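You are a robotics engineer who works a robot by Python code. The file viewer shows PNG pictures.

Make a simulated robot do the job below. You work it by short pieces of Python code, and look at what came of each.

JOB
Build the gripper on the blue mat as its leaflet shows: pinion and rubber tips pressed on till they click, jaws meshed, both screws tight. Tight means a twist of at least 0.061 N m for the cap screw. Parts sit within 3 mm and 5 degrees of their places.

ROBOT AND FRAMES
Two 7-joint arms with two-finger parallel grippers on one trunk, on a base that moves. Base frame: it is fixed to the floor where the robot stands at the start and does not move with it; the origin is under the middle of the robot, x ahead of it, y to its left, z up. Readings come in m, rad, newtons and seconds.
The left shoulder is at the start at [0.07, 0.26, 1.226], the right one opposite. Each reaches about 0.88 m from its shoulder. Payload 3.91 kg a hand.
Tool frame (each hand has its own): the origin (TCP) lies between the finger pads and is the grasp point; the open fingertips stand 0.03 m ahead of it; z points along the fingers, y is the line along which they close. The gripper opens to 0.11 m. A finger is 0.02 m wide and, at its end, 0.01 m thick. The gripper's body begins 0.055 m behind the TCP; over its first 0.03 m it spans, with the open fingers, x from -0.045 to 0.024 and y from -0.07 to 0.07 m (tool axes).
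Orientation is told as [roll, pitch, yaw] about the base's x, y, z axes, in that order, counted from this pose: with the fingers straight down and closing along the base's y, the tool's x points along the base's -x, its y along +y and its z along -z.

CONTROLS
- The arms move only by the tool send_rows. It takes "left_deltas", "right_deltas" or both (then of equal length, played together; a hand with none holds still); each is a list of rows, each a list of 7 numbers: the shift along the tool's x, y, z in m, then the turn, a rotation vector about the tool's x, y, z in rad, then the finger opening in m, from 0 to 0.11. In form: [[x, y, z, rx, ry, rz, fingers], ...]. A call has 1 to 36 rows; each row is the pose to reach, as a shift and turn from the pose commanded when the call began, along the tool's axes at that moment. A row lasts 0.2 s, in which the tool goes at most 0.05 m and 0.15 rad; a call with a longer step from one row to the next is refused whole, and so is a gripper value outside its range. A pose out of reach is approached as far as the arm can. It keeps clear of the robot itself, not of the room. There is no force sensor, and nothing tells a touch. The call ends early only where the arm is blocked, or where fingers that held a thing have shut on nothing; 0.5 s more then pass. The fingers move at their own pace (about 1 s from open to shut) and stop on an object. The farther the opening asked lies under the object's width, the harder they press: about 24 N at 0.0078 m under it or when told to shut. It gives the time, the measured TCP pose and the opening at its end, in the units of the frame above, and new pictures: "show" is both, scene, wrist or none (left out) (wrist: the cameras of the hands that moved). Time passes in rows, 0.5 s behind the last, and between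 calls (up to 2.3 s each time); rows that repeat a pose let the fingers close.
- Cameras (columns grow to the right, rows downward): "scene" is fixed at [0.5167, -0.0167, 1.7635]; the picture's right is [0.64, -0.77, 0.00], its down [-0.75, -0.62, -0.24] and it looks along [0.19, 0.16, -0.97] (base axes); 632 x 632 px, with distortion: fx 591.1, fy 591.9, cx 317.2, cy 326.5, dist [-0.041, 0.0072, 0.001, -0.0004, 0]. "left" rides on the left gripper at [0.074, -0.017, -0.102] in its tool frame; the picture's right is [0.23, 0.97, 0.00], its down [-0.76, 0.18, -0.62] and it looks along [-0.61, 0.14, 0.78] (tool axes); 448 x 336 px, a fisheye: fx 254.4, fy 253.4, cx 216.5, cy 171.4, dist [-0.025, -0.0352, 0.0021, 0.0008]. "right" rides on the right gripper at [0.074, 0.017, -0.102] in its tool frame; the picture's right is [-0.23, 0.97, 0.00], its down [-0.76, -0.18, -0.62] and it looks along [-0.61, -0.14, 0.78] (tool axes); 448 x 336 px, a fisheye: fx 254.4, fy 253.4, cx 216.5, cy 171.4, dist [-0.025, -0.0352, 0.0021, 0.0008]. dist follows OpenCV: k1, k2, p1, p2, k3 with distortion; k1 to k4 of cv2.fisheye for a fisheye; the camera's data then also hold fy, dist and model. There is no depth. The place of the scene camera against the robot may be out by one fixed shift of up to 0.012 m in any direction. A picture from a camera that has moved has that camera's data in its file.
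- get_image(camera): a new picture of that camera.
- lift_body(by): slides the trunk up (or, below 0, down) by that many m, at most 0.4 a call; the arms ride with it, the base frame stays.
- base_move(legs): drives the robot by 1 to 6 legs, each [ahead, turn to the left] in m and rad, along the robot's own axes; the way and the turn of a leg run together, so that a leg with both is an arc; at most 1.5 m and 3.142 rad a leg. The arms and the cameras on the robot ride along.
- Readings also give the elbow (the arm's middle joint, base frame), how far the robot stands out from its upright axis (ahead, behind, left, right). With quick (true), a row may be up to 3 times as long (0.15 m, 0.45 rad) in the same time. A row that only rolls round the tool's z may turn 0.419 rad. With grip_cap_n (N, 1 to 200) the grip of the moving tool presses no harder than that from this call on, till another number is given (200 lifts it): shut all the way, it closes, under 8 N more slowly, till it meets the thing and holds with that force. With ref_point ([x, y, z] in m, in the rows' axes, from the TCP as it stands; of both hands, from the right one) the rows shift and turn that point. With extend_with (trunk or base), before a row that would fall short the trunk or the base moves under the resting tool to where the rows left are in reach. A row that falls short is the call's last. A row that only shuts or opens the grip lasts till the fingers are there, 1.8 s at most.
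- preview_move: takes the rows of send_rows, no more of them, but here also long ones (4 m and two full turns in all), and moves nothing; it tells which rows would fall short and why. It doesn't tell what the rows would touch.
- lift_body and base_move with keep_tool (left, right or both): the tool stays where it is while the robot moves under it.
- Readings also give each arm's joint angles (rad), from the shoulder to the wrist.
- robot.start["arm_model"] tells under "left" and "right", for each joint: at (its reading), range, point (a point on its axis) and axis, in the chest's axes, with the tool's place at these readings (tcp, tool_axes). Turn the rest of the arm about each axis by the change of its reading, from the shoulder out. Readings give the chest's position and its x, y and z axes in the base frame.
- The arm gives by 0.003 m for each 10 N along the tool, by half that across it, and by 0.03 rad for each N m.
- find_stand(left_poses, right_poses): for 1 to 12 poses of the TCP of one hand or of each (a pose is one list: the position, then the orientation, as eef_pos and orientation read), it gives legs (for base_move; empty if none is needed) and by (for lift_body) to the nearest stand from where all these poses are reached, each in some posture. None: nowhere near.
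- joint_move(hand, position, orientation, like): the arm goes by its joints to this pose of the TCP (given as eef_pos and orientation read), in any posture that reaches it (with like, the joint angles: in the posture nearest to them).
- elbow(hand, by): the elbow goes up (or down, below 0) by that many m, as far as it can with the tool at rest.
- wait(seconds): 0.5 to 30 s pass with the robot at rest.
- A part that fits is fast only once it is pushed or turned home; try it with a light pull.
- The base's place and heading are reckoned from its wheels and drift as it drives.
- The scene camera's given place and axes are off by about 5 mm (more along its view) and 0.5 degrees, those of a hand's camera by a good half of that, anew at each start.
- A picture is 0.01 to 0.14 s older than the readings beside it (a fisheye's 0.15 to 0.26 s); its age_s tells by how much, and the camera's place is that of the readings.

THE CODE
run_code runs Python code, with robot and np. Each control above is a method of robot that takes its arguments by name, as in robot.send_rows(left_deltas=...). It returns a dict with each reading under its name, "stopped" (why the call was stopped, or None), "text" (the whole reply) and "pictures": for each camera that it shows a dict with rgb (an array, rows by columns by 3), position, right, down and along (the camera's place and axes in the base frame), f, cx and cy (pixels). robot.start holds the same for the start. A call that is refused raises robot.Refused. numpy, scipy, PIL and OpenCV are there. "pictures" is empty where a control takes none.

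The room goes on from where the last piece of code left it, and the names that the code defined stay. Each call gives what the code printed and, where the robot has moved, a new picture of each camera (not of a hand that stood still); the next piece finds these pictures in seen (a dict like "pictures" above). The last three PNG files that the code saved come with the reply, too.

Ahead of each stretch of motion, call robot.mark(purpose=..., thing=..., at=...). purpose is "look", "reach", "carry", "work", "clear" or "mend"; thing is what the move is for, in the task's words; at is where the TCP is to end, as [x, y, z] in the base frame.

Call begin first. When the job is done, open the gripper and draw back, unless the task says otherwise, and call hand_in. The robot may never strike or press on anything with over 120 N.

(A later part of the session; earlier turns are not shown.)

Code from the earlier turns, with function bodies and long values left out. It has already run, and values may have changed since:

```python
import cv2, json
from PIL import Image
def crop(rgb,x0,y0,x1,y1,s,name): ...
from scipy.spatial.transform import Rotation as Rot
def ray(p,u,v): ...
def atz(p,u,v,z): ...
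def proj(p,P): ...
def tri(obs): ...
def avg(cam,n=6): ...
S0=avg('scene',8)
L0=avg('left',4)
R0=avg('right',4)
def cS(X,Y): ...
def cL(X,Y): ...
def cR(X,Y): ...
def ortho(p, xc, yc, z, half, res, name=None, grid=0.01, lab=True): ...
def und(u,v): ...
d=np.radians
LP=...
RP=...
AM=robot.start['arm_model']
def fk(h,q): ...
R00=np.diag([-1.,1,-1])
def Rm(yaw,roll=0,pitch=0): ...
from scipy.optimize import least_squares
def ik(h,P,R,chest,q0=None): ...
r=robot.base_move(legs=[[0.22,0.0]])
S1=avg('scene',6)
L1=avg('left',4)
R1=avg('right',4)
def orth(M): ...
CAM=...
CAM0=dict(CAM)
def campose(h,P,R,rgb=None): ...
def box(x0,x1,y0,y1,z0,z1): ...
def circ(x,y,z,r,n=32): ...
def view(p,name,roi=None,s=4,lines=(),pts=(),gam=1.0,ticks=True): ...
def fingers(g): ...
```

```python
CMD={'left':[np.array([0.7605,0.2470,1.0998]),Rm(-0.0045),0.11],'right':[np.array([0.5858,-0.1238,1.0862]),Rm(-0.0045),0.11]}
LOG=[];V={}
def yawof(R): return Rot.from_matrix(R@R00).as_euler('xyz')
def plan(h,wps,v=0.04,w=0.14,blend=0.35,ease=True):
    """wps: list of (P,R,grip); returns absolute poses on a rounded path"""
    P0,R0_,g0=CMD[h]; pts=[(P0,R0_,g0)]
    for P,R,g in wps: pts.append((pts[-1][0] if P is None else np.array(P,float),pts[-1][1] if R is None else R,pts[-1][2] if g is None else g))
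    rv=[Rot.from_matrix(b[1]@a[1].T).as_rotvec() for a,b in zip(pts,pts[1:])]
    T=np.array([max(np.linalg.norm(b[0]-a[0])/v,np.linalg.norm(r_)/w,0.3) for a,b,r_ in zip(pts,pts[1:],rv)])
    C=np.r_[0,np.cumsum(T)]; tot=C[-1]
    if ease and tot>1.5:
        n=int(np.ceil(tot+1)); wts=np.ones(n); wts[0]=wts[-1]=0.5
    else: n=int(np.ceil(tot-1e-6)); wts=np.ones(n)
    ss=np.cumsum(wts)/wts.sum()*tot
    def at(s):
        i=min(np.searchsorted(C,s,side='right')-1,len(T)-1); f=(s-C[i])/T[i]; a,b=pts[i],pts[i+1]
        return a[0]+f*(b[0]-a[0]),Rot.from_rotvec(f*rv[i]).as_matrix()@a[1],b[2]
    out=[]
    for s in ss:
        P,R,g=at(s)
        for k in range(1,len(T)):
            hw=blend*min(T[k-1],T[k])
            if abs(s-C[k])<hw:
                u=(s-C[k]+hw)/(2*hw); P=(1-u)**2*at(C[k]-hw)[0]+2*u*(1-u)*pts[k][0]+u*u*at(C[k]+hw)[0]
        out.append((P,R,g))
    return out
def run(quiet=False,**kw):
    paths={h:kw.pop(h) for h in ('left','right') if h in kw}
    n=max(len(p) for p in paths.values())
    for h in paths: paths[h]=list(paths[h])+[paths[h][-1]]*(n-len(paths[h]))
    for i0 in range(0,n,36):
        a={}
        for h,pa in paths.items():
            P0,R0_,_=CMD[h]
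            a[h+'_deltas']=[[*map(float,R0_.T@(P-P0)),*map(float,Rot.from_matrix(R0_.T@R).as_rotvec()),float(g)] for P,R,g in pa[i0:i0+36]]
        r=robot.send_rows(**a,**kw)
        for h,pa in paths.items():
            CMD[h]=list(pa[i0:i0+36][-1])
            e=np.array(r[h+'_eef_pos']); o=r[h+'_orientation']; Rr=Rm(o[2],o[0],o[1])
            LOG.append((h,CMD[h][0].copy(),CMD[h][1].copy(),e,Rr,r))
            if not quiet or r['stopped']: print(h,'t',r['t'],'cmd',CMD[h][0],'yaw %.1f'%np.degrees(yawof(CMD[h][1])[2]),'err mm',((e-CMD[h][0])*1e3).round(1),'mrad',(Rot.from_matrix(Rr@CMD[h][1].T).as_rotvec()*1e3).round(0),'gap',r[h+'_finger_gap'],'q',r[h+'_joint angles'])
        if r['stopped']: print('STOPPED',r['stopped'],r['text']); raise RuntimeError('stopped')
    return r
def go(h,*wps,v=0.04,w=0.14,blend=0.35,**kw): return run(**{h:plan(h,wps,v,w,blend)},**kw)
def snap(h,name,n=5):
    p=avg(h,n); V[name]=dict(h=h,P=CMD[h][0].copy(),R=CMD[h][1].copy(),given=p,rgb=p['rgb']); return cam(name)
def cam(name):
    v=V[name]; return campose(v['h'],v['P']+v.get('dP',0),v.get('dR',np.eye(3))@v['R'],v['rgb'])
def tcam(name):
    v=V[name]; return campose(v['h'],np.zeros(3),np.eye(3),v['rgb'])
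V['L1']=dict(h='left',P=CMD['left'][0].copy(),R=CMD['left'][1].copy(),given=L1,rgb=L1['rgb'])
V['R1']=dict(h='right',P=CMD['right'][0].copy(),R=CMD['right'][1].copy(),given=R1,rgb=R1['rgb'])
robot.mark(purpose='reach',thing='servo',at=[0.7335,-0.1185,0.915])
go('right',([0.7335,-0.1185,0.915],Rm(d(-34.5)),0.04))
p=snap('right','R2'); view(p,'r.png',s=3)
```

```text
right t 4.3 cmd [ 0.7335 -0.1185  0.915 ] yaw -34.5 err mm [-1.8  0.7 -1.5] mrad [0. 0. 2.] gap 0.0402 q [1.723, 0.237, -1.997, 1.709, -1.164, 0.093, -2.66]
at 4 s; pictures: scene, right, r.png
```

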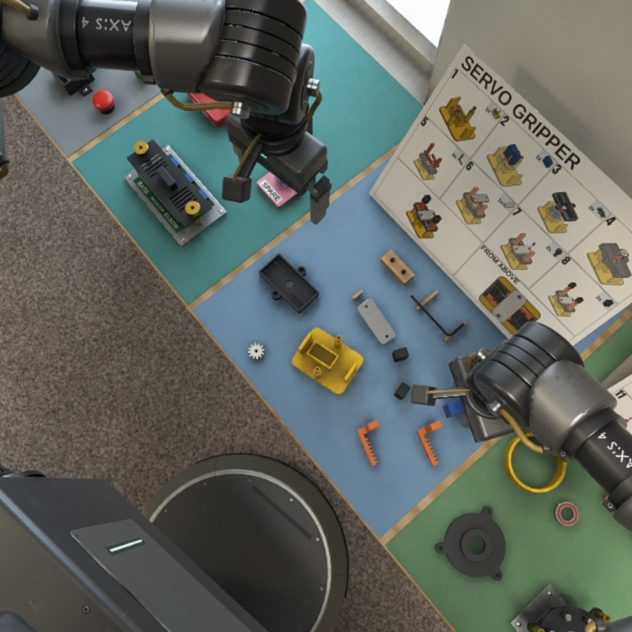

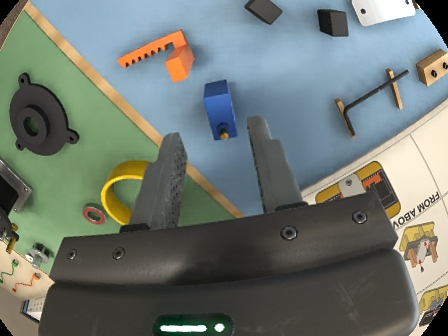

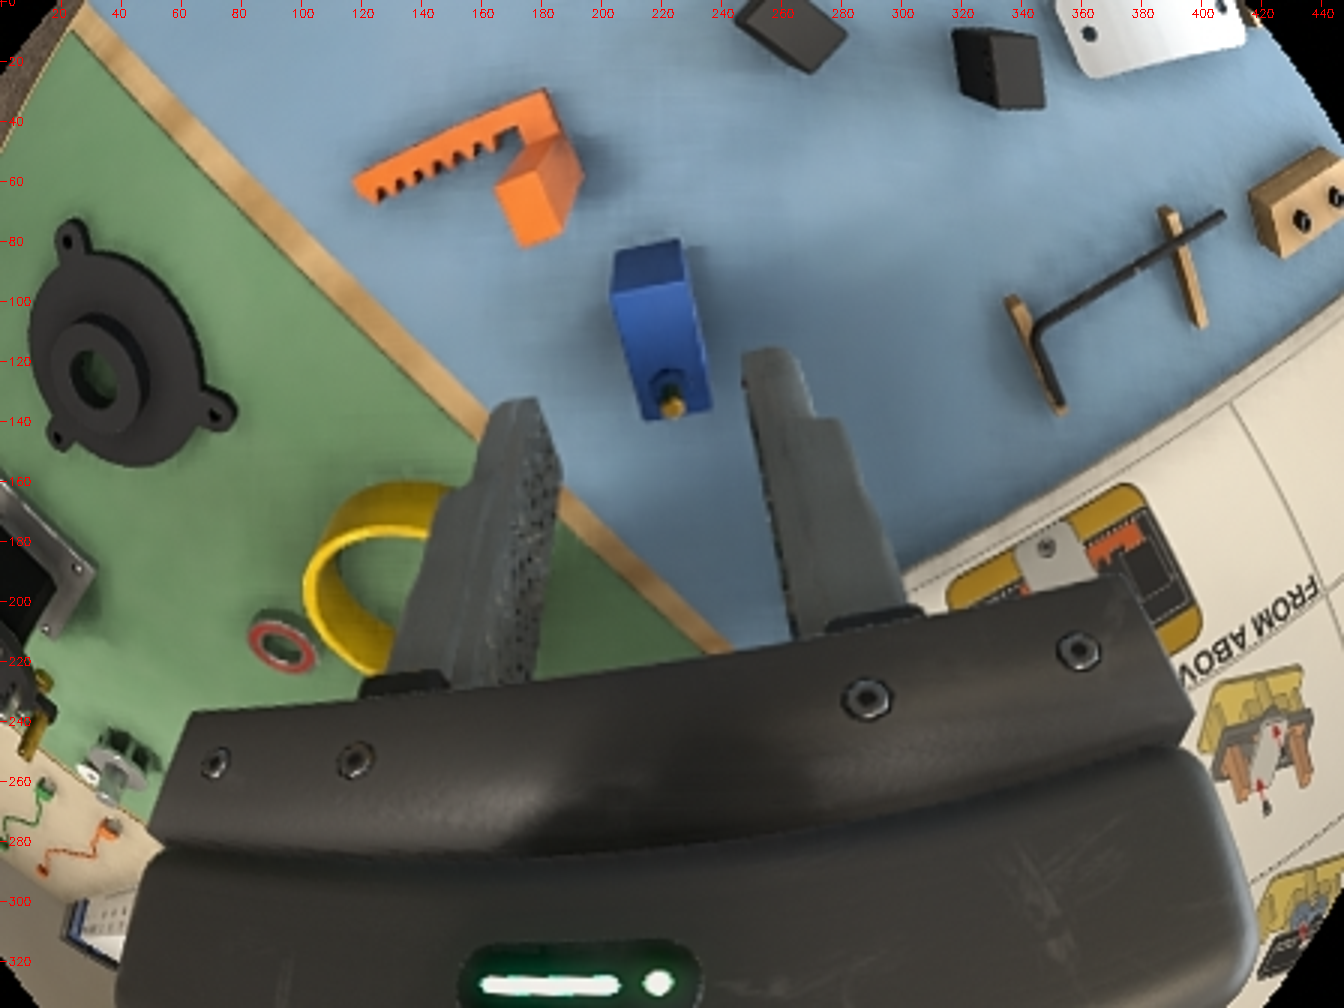

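```python
view(cam('R2'),'a.png',(110,20,290,180),8,gam=0.8)
view(cam('R1'),'b.png',(312,35,428,130),12,gam=0.7)
view(cam('R2'),'c.png',(240,0,448,145),7,gam=0.6)
```

```text
at 4 s; pictures: a.png, b.png, c.png
```

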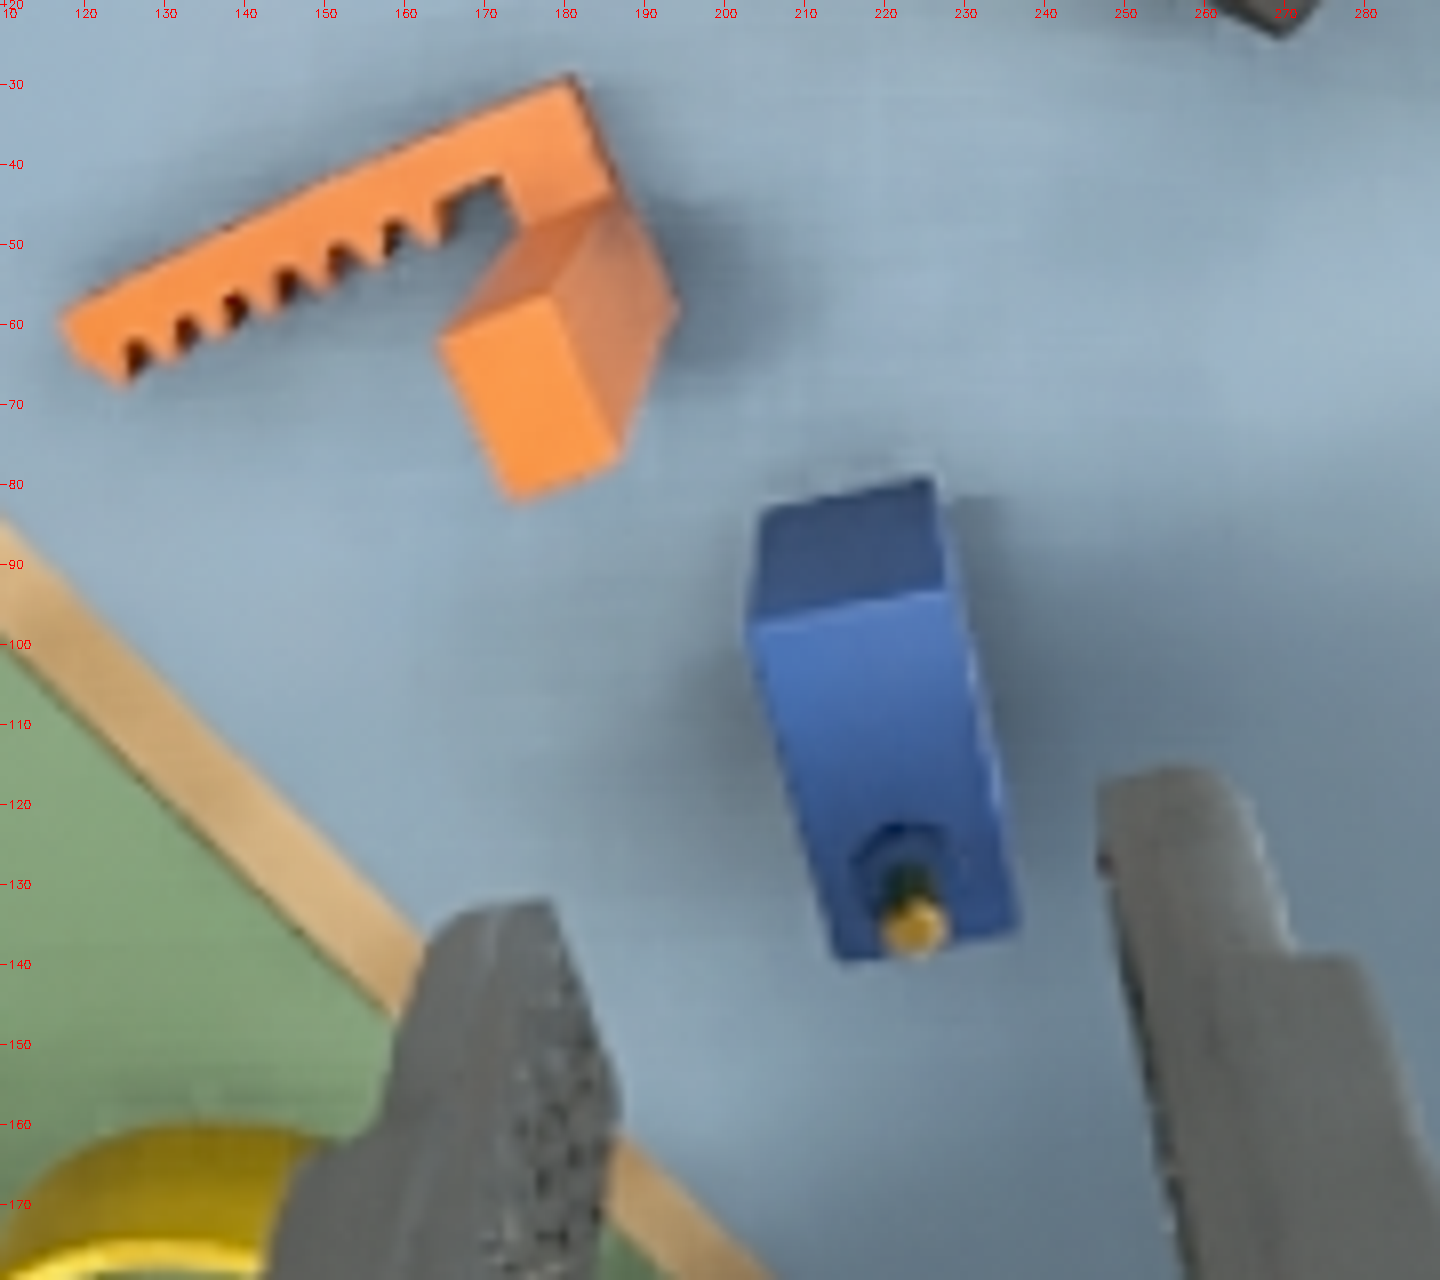

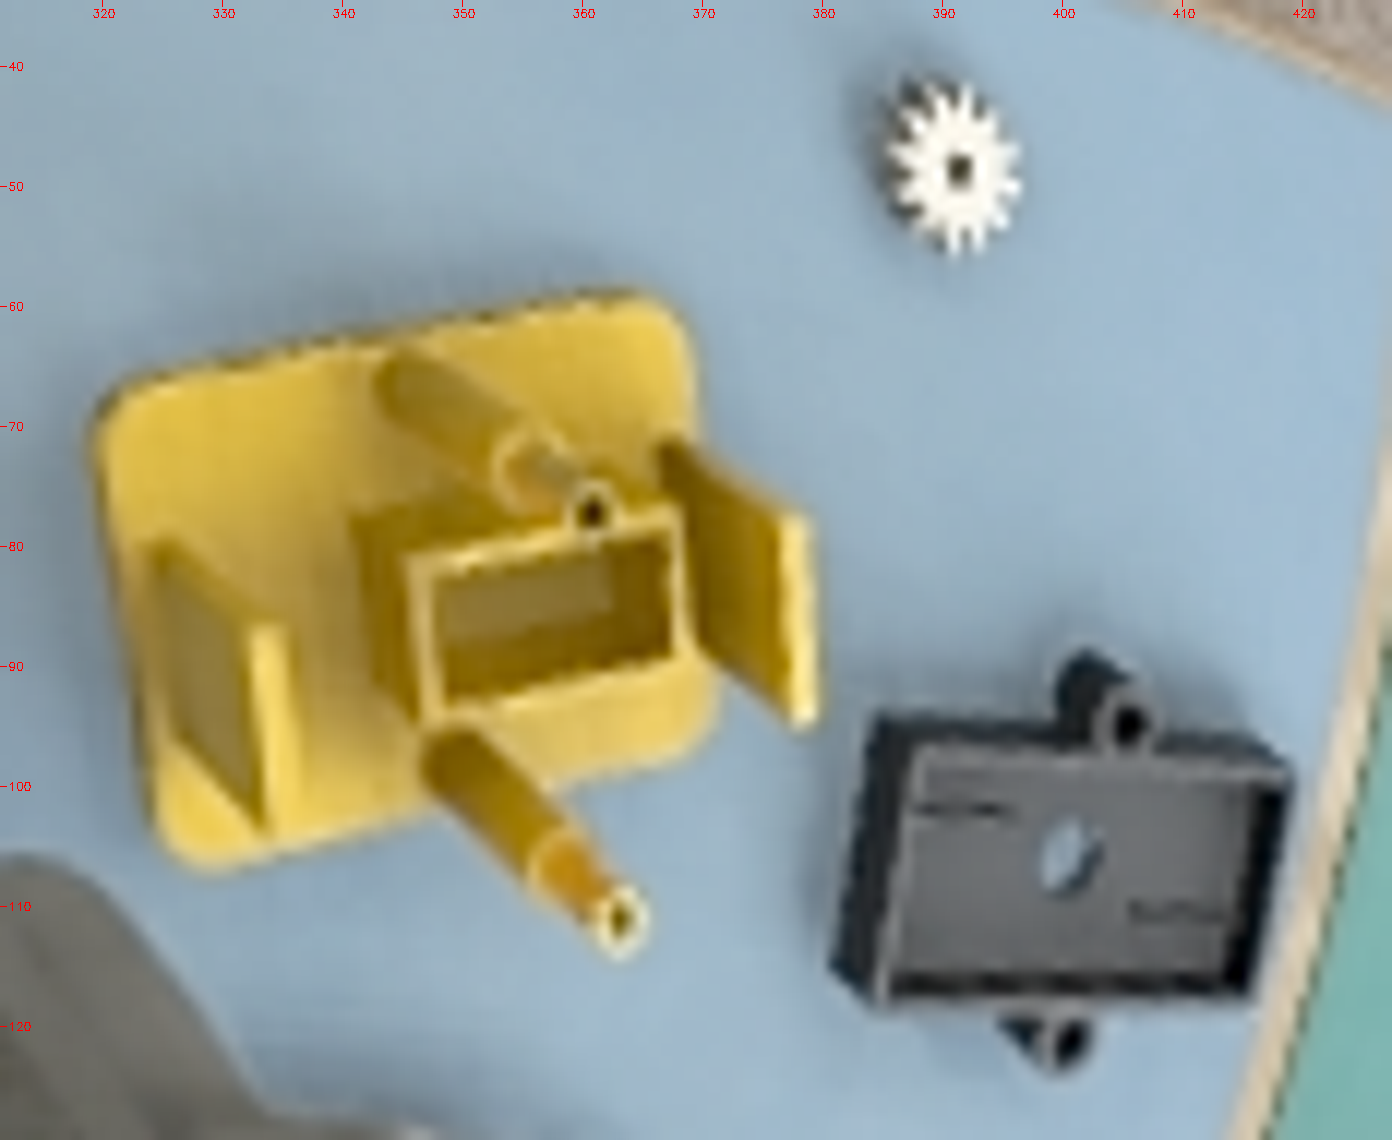

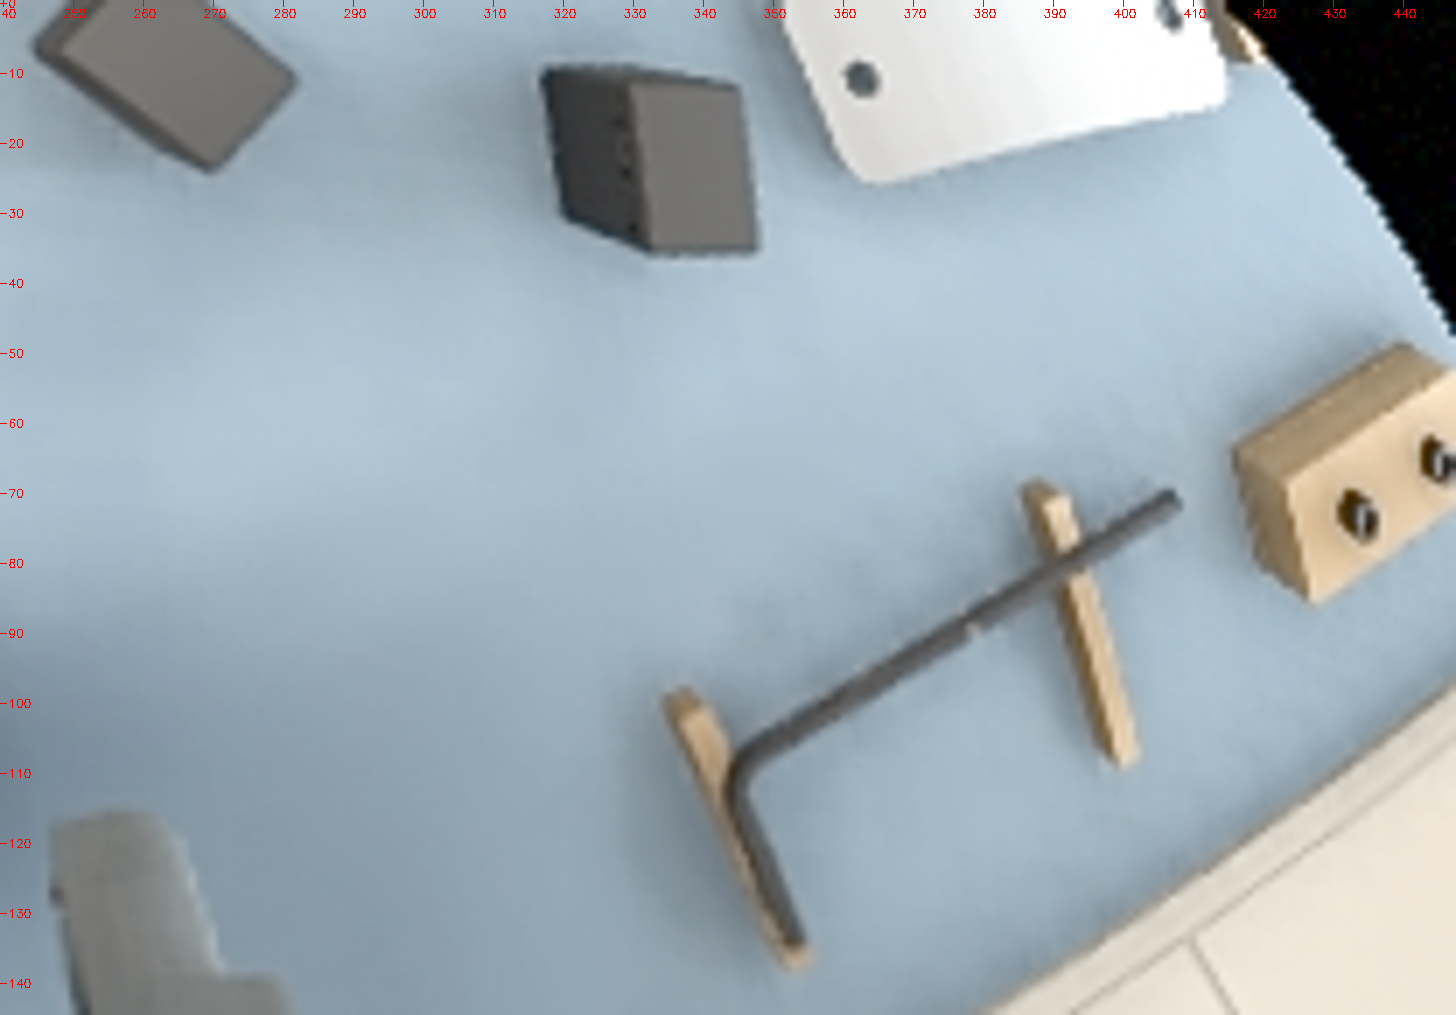

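```python
from scipy.ndimage import map_coordinates
TH={};PR={}
def par(n,v,s): TH[n]=float(v);PR[n]=[float(v),float(s)]
class Acc:
    def __init__(s): s.used=set()
    def __call__(s,n,v=None,sg=1.5):
        if n not in TH: par(n,v,sg)
        s.used.add(n); return TH[n]
class Sh:
    def __init__(s): s.V=[];s.E=[];s.O=[];s.n=0
    def prism(s,poly,z0,z1,sil=False,edges='tbv',occ=True):
        poly=np.array(poly,float);k=len(poly);b=s.n
        s.V+= [np.c_[poly,np.full(k,z0)],np.c_[poly,np.full(k,z1)]]; s.n+=2*k
        if FULL:
            for i in range(k):
                j=(i+1)%k
                if 'b' in edges: s.E.append((b+i,b+j,-1,-1))
                if 't' in edges: s.E.append((b+k+i,b+k+j,-1,-1))
                if 'v' in edges: s.E.append((b+i,b+k+i,b+(i-1)%k if sil else -1,b+j))
            if occ: s.O.append((poly,z0,z1))
    def box(s,x0,x1,y0,y1,z0,z1,**k): s.prism([[x0,y0],[x1,y0],[x1,y1],[x0,y1]],z0,z1,**k)
    def cyl(s,x,y,r,z0,z1,**k): s.prism(UC*r+[x,y],z0,z1,sil=True,**k)
    def line(s,P,closed=False):
        P=np.array(P,float);k=len(P);b=s.n;s.V.append(P);s.n+=k
        if FULL:
            for i in range(k if closed else k-1): s.E.append((b+i,b+(i+1)%k,-1,-1))
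    def ring(s,x,y,r,z): s.line(np.c_[UC*r+[x,y],np.full(len(UC),z)],True)
    def rect(s,x0,x1,y0,y1,z): s.line([[x0,y0,z],[x1,y0,z],[x1,y1,z],[x0,y1,z]],True)
FULL=True
_a=np.linspace(0,2*np.pi,24,endpoint=False);UC=np.c_[np.cos(_a),np.sin(_a)]*1.005
_b=np.concatenate([np.linspace(0,np.pi/2,6)+k*np.pi/2 for k in range(4)]);_s=np.repeat([[1,1],[-1,1],[-1,-1],[1,-1]],6,0)
def rrect(a,b,r): return _s*[a-r,b-r]+r*np.c_[np.cos(_b),np.sin(_b)]
def sh_servo(t,s,v):
    a,b,h=t('sv.a',20.3),t('sv.b',9.5),t('sv.h',36,3); s.box(-a,a,-b,b,0,h)
    x=t('sv.x',12); h2=h+t('sv.bh',2); s.cyl(x,0,t('sv.br',5),h,h2); s.cyl(x,0,t('sv.r',3),h2,t('sv.top',48,3))
def sh_base(t,s,v):
    h=t('b.t',3); s.prism(rrect(t('b.a',50),t('b.b',38),t('b.r',9)),0,h,sil=True)
    c,a,b,w,ph=t('b.pc',-12),t('b.pa',20.7),t('b.pb',10.5),t('b.pw',2.5),t('b.ph',22,4)
    s.box(c-a-w,c+a+w,-b-w,b+w,h,ph,edges='t'); s.rect(c-a,c+a,-b,b,ph)
    H=t('b.H',41,4)
    for g in(1,-1):
        s.box(g*t('b.w0',43),g*t('b.w1',47),-t('b.wb',16),t('b.wb',16),h,H,edges='tv')
        y=g*t('post',31); s.cyl(0,y,t('b.r1',5.5),h,H,edges='v'); s.cyl(0,y,t('b.r2',4),H,t('b.top',58,3),edges='tv'); s.ring(0,y,t('b.r3',2.2),t('b.top'))
def sh_jaw(t,s,v):
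    # origin under the upright; rack runs along +x on the -y side
    a,b,h=t('j.a',5),t('j.b',7.5),t('j.h',57,3); rh=t('j.rh',8,3); y0,y1,L=t('j.y0',-21),t('j.y1',-14),t('j.L',55)
    s.box(-a,a,-b,b,rh,h,edges='tv'); s.box(-a,a,y0,b,0,rh,edges=''); s.box(-a,L,y0,y1,0,rh,edges='')
    s.line([[-a,-b,rh],[-a,y0,rh],[L,y0,rh],[L,y1,rh]]); s.line([[a,-b,0],[a,b,0],[-a,b,0],[-a,y0,0],[L,y0,0],[L,y1,0]]); s.line([[a,y1,rh],[a,-b,rh]])
    x0,pi_,y2=t('j.t0',13),t('j.p',6.283,.1),t('j.y2',-10); w0,w1=t('j.w0',2.1,.5),t('j.w1',.7,.5)
    s.line([[x0+k*pi_+dx,y,rh] for k in range(7) for dx,y in((-w0,y1),(-w1,y2),(w1,y2),(w0,y1))])
def sh_tip(t,s,v): a,b=t('t.a',8),t('t.b',10.5); s.box(-a,a,-b,b,0,t('t.h',24,4))
def sh_cover(t,s,v):
    h=t('c.t',2,1); s.prism(rrect(t('c.a',15),t('c.b',38),t('c.r',7)),0,h,sil=True)
    for g in(1,-1): s.ring(0,g*t('post',31),t('c.hr',2.5),h)
def sh_tray(t,s,v):
    a,b,h,w,f=t('y.a',50),t('y.b',24),t('y.h',16,3),t('y.w',2.5),t('y.f',3)
    s.box(-a,a,-b,b,0,h,occ=False); s.box(-a,a,-b,b,0,f,edges=''); s.rect(-a+w,a-w,-b+w,b-w,h); s.ring(0,0,t('y.hr',7),f)
    for g in(1,-1):
        s.box(-a,a,g*b,g*(b-w),0,h,edges=''); s.box(g*a,g*(a-w),-b,b,0,h,edges='')
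        y=g*t('post',31); s.cyl(0,y,t('y.er',7),0,t('y.eh',16,3)); s.ring(0,y,t('y.ei',4.5),t('y.eh'))
def sh_pin(t,s,v):
    h=t('p.h',8,3); r0,r1=t('p.r0',9.5),t('p.r1',14); w0,w1=t('p.w0',1.7,.5),t('p.w1',.6,.5)
    P=[[r*np.cos(A)-w*np.sin(A),r*np.sin(A)+w*np.cos(A),h] for A in np.arange(12)*np.pi/6 for r,w in((r0,-w0),(r1,-w1),(r1,w1),(r0,w0))]
    s.line(P,True); s.ring(0,0,t('p.hr',3),h); s.cyl(0,0,r0,0,h,edges='')
def sh_block(t,s,v): a,b=t('k.a',12),t('k.b',30); s.box(-a,a,-b,b,0,t('k.h',16,3))
def sh_screw(t,s,v): s.cyl(0,0,t('s.r',4),0,t('s.h',4.5))
def sh_fing(t,s,v):
    g=v['gap']*500+t('f.g',0,.4); w=t('f.w',10,.3); z=t('f.z',30,.4)
    for k in(1,-1):
        s.box(-w,w,k*g,k*(g+9.5),-60,z,edges=''); s.box(-w,w,k*g,k*(g+15),-60,8,edges='')
        if v.get('fit_fingers',True):
            s.line([[w,k*(g+1.5),z],[w,k*(g+6),z]])
            cy=CAM0[v['h']][0][1]*1e3
            if k*cy<g-6: s.line([[w-2,k*g,z],[-w+2,k*g,z]]); s.line([[-w,k*g,z-2],[-w,k*g,-28]])
def sh_key(t,s,v):
    for y in(0,t('r.d',69)): s.box(-t('r.a',25),t('r.a'),y-t('r.w',2.5),y+t('r.w'),0,t('r.h',10,3))
INST={}
def inst(n,shape,parent,x,y,z,yaw,sig=(3,3,0,0,0,3)):
    INST[n]=(shape,parent)
    for k,val,sg in zip(('x','y','z','rx','ry','rz'),(x,y,z,0,0,yaw),sig): par(n+':'+k,val,sg)
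def rod(v): return cv2.Rodrigues(np.array(v,float))[0]
def six(t,n,sp,sr): return np.array([t(n+':'+k,0,sp) for k in 'xyz']),rod([t(n+':r'+k,0,sr)*1e-3 for k in 'xyz'])
def toolpose(t,vn):
    v=V[vn]; dp,dr=six(t,'v'+v.get('same',vn),*v.get('sig',(.35,1.2))); P=v['P']*1e3+dp; R=dr@v['R']
    if v['h']=='right':
        dp,dr=six(t,'RH',2,1.5); c=np.array([670,85,870.]); P=c+dr@(P-c)+dp; R=dr@R
    return P,R
def ipose(t,n,vn=None):
    if n=='table': return np.array([0,0,t('tz',800,3)]),np.eye(3)
    if n=='tool': return toolpose(t,vn)
    if n.startswith('tool@'): return toolpose(t,n[5:])
    P,R=ipose(t,INST[n][1],vn)
    return P+R@[t(n+':x'),t(n+':y'),t(n+':z')],R@rod([d(t(n+':rx')),d(t(n+':ry')),0])@(R00 if INST[n][1].startswith('tool') and n!='fing' else np.eye(3))@rod([0,0,d(t(n+':rz'))])
def vcam(t,vn):
    v=V[vn]
    if v['h']=='scene':
        dp,dr=six(t,'SC',7,9); p=dict(S0); p['position']=S0['position']+dp*1e-3
        for k in('right','down','along'): p[k]=dr@S0[k]
        p['rgb']=v['rgb']; return p
    P,R=toolpose(t,vn); dp,dr=six(t,'M'+v['h'],2,5); c,C=CAM0[v['h']]; W=R@dr@C
    p=campose(v['h'],P,R,v['rgb']); p.update(position=P*1e-3+R@(c+dp*1e-3),right=W[:,0],down=W[:,1],along=W[:,2]); return p
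def cam(vn): return vcam(Acc(),vn)
BODY={}
for h,pl in (('left',[(0,205),(22,190),(33,170),(62,174),(66,182),(175,204),(315,225),(380,222),(392,275),(402,336),(0,336)]),('right',[(48,275),(62,235),(118,229),(120,222),(152,221),(180,224),(270,209),(275,203),(305,199),(362,187),(386,180),(402,198),(410,232),(425,336),(36,336)])):
    m=np.zeros((336,448),np.uint8); cv2.fillPoly(m,[np.int32(pl)],1); yy,xx=np.mgrid[:336,:448]; m[np.hypot(xx-216.5,yy-171.4)>252]=1; BODY[h]=cv2.dilate(m,np.ones((5,5)))
def build(t,n,vn):
    s=Sh(); INST[n][0](t,s,V[vn]); s.V=np.concatenate(s.V); return s
def hidden(o,X,occ):
    hid=np.zeros(len(X),bool)
    for P,R,poly,z0,z1 in occ:
        ol=R.T@(o-P); D=(X-P)@R-ol; e=np.roll(poly,-1,0)-poly; n=np.c_[e[:,1],-e[:,0]]; n/=np.linalg.norm(n,axis=1)[:,None]+1e-12
        if np.sum(n*(poly-poly.mean(0)))<0: n=-n
        N=np.r_[np.c_[n,np.zeros(len(n))],[[0,0,1],[0,0,-1]]]; c=np.r_[(n*poly).sum(1),max(z0,z1),-min(z0,z1)]-0.03
        den=D@N.T; num=c-N@ol; tt=num/np.where(abs(den)<1e-9,1e-9,den)
        t0=np.where(den<0,tt,0).max(1); t1=np.minimum(np.where(den>=0,tt,1).min(1),1); hid|=t0<t1
    return hid
def samples(vn):
    global FULL; FULL=True
    t=Acc(); p=vcam(t,vn); o=p['position']*1e3; v=V[vn]; B={}; occ=[]
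    for n in v['objs']+v.get('occ',[]):
        s=build(t,n,vn); P,R=ipose(t,n,vn); B[n]=(s,P,R); occ+=[(P,R,*q) for q in s.O]
    out={}
    for n in v['objs']:
        s,P,R=B[n]
        if not s.E: continue
        W=s.V@R.T+P; uv=proj(p,W*1e-3); ol=R.T@(o-P); I=[]
        for i,j,a,b in s.E:
            if a>=0:
                w=s.V[i,:2]-ol[:2]; cr=lambda k:w[0]*(s.V[k,1]-s.V[i,1])-w[1]*(s.V[k,0]-s.V[i,0])
                if cr(a)*cr(b)<0: continue
            L=np.linalg.norm(uv[i]-uv[j]); k=int(min(max(1,round(L/2)),80)); m=min(1.2/max(L,1e-3),.5) if L>5 else 0
            for f in m+(1-2*m)*(np.arange(k)+.5)/k: I.append((i,j,f,min(1,L/k/2)))
        I=np.array(I); i,j,f=I[:,0].astype(int),I[:,1].astype(int),I[:,2:3]; X=W[i]*(1-f)+W[j]*f
        u=proj(p,X*1e-3); tg=proj(p,(X+(W[j]-W[i])*.01)*1e-3)-u; tg/=np.linalg.norm(tg,axis=1)[:,None]+1e-12
        Hh,Ww=p['rgb'].shape[:2]; ok=(u[:,0]>3)&(u[:,0]<Ww-4)&(u[:,1]>3)&(u[:,1]<Hh-4)&((X-o)@p['along']>0)
        ui=np.clip(u.round().astype(int),0,[Ww-1,Hh-1])
        if v['h']!='scene': ok&=BODY[v['h']][ui[:,1],ui[:,0]]==0
        if 'mask' in v: ok&=v['mask'][ui[:,1],ui[:,0]]==0
        ok[ok]=~hidden(o,X[ok],occ)
        if ok.any(): out[n]=dict(i=i[ok],j=j[ok],f=f[ok],u=u[ok],n=np.c_[-tg[ok,1],tg[ok,0]],w0=I[ok,3])
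    return out
def match(vn,rng):
    S=samples(vn); v=V[vn]
    if not S: return S
    if 'coef' not in v:
        from scipy.ndimage import spline_filter
        v['coef']=[spline_filter(v['rgb'][...,c].astype(float)) for c in range(3)]
    U=np.concatenate([s['u'] for s in S.values()]); N=np.concatenate([s['n'] for s in S.values()])
    ds=np.arange(-rng-.5,rng+.51,.25)
    for n,s in S.items():
        tg=np.c_[s['n'][:,1],-s['n'][:,0]]; pr=0
        for e in(-.6,0,.6):
            Q=s['u'][:,None]+ds[None,:,None]*s['n'][:,None]+e*tg[:,None]
            pr=pr+np.stack([map_coordinates(c,[Q[...,1],Q[...,0]],prefilter=False,mode='nearest') for c in v['coef']],-1)/3
        g=np.linalg.norm(pr[:,2:]-pr[:,:-2],axis=2)*2; x=ds[1:-1]
        pk=np.zeros_like(g,bool); pk[:,1:-1]=(g[:,1:-1]>=g[:,2:])&(g[:,1:-1]>g[:,:-2])
        sc=np.where(pk,np.sqrt(g)*np.exp(-.5*(x/(.7*rng))**2),0); k=np.clip(sc.argmax(1),1,len(x)-2); r=np.arange(len(k))
        a,b,c=g[r,k-1],g[r,k],g[r,k+1]; off=x[k]+.25*np.clip(.5*(a-c)/(a-2*b+c-1e-9),-1,1)
        w=np.where((sc.max(1)>0)&(b>5),np.minimum(b/30,1),0)*np.sqrt(s['w0'])
        D=U[None]-s['u'][:,None]; dn=abs((D*s['n'][:,None]).sum(2)); dt=abs((D*tg[:,None]).sum(2))
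        near=((dn>.35)&(dn<1.8)&(dt<1.2)&(abs(s['n']@N.T)>.8)).any(1); w[near]*=.35
        s['m']=s['u']+off[:,None]*s['n']; s['w']=w*v.get('w',1); s['off']=off
    return S
def resid(t,vn,n,s):
    p=vcam(t,vn); Vv=build(t,n,vn).V; P,R=ipose(t,n,vn); X=(Vv[s['i']]*(1-s['f'])+Vv[s['j']]*s['f'])@R.T+P
    return ((proj(p,X*1e-3)-s['m'])*s['n']).sum(1)
SD={}
def fit(views,rngs=(3,2,1.5),free=None,verbose=True):
    global FULL
    for rng in rngs:
        blocks=[]
        for vn in views:
            for n,s in match(vn,rng).items(): blocks.append((vn,n,s))
        FULL=False; rows=[]; names=set()
        for vn,n,s in blocks:
            t=Acc(); r0=resid(t,vn,n,s); ks=[k for k in t.used if PR[k][1]>0 and (free is None or free(k))]; J=[]
            for k in ks:
                TH[k]+=.01; J.append((resid(Acc(),vn,n,s)-r0)/.01); TH[k]-=.01
            w=s['w']/np.sqrt(1+(r0/(.3*rng))**2)/0.6
            if ks: rows.append((ks,np.array(J).T*w[:,None],r0*w)); names|=set(ks)
        FULL=True; names=sorted(names); ix={k:i for i,k in enumerate(names)}
        A=np.diag([1/PR[k][1]**2 for k in names]); b=np.array([(PR[k][0]-TH[k])/PR[k][1]**2 for k in names])
        for ks,J,r0 in rows:
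            I=[ix[k] for k in ks]; A[np.ix_(I,I)]+=J.T@J; b[I]-=J.T@r0
        C=np.linalg.inv(A); dx=C@b
        for k in names: TH[k]+=dx[ix[k]]; SD[k]=np.sqrt(C[ix[k],ix[k]])
    if verbose:
        for vn in views:
            print(vn,' '.join('%s %.2f'%(n,np.median(abs(s['off'][s['w']>0]))) for v_,n,s in blocks if v_==vn and (s['w']>0).any()),show('v'+vn,False))
def show(pre,pr=True):
    s=' '.join('%s=%.2f'%(k[len(pre)+1:],TH[k])+('(%.2f)'%SD[k] if pr and k in SD else '') for k in TH if k.startswith(pre+':') or k.startswith(pre+'.'))
    if pr: print(pre,s)
    else: return s
def ov(vn,name,roi=None,s=4,gam=.8,dots=True):
    p=cam(vn); im=view(p,None,roi,s,gam=gam); x0,y0=(roi or (0,0))[:2]
    if dots:
      for n,q in samples(vn).items():
        for u,nn in zip(q['u'],q['n']):
            c=(u+.5-[x0,y0])*s; tg=np.array([nn[1],-nn[0]])*s*.35
            cv2.line(im,tuple(np.int32((c-tg)*16-8)),tuple(np.int32((c+tg)*16-8)),(0,255,0),1,cv2.LINE_AA,4)
    if name: Image.fromarray(im).save(name)
    return im
inst('fing',sh_fing,'tool',0,0,0,0,(0,)*6)
inst('servo',sh_servo,'table',740,-123,0,-34.5); inst('base',sh_base,'table',669.5,88,0,-84)
inst('jawA',sh_jaw,'table',629.5,-35,0,-117); inst('jawB',sh_jaw,'table',690,-109.5,0,-117)
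inst('tipA',sh_tip,'table',706,-37,0,-86); inst('tipB',sh_tip,'table',751.5,1,0,-127)
inst('cover',sh_cover,'table',771,67,8,-17.5,(3,3,5,6,6,3)); inst('tray',sh_tray,'table',728.5,222.5,0,-96); inst('pin',sh_pin,'table',605.5,188,0,15,(3,3,0,0,0,10))
inst('block',sh_block,'table',868,98,0,-9.5); inst('scrA',sh_screw,'table',870,112,16,0,(3,3,3,0,0,0)); inst('scrB',sh_screw,'table',865,84.5,16,0,(3,3,3,0,0,0))
ALL=['servo','base','jawA','jawB','tipA','tipB','cover','tray','pin','block','scrA','scrB']
V['S0']=dict(h='scene',rgb=S0['rgb'],objs=list(ALL))
V['L0']=dict(h='left',P=np.array([0.5401,0.2498,1.1]),R=Rm(0),rgb=L0['rgb'],sig=(3,3)); V['R0']=dict(h='right',P=np.array([0.3673,-0.122,1.0864]),R=Rm(0),rgb=R0['rgb'],sig=(3,3))
for k,g in(('L0',.11),('R0',.11),('L1',.11),('R1',.11),('R2',.04)): V[k].update(gap=g,objs=ALL+['fing'])
cam('R2'); TH['Mright:x']=2.4;TH['Mright:z']=2;TH['Mright:y']=1.2
ov('S0','a.png',(235,235,490,480),5); ov('R2','b.png',(100,0,448,240),4); ov('R1','c.png',(200,30,430,170),6)
```

```text
at 4 s; pictures: a.png, b.png, c.png
```

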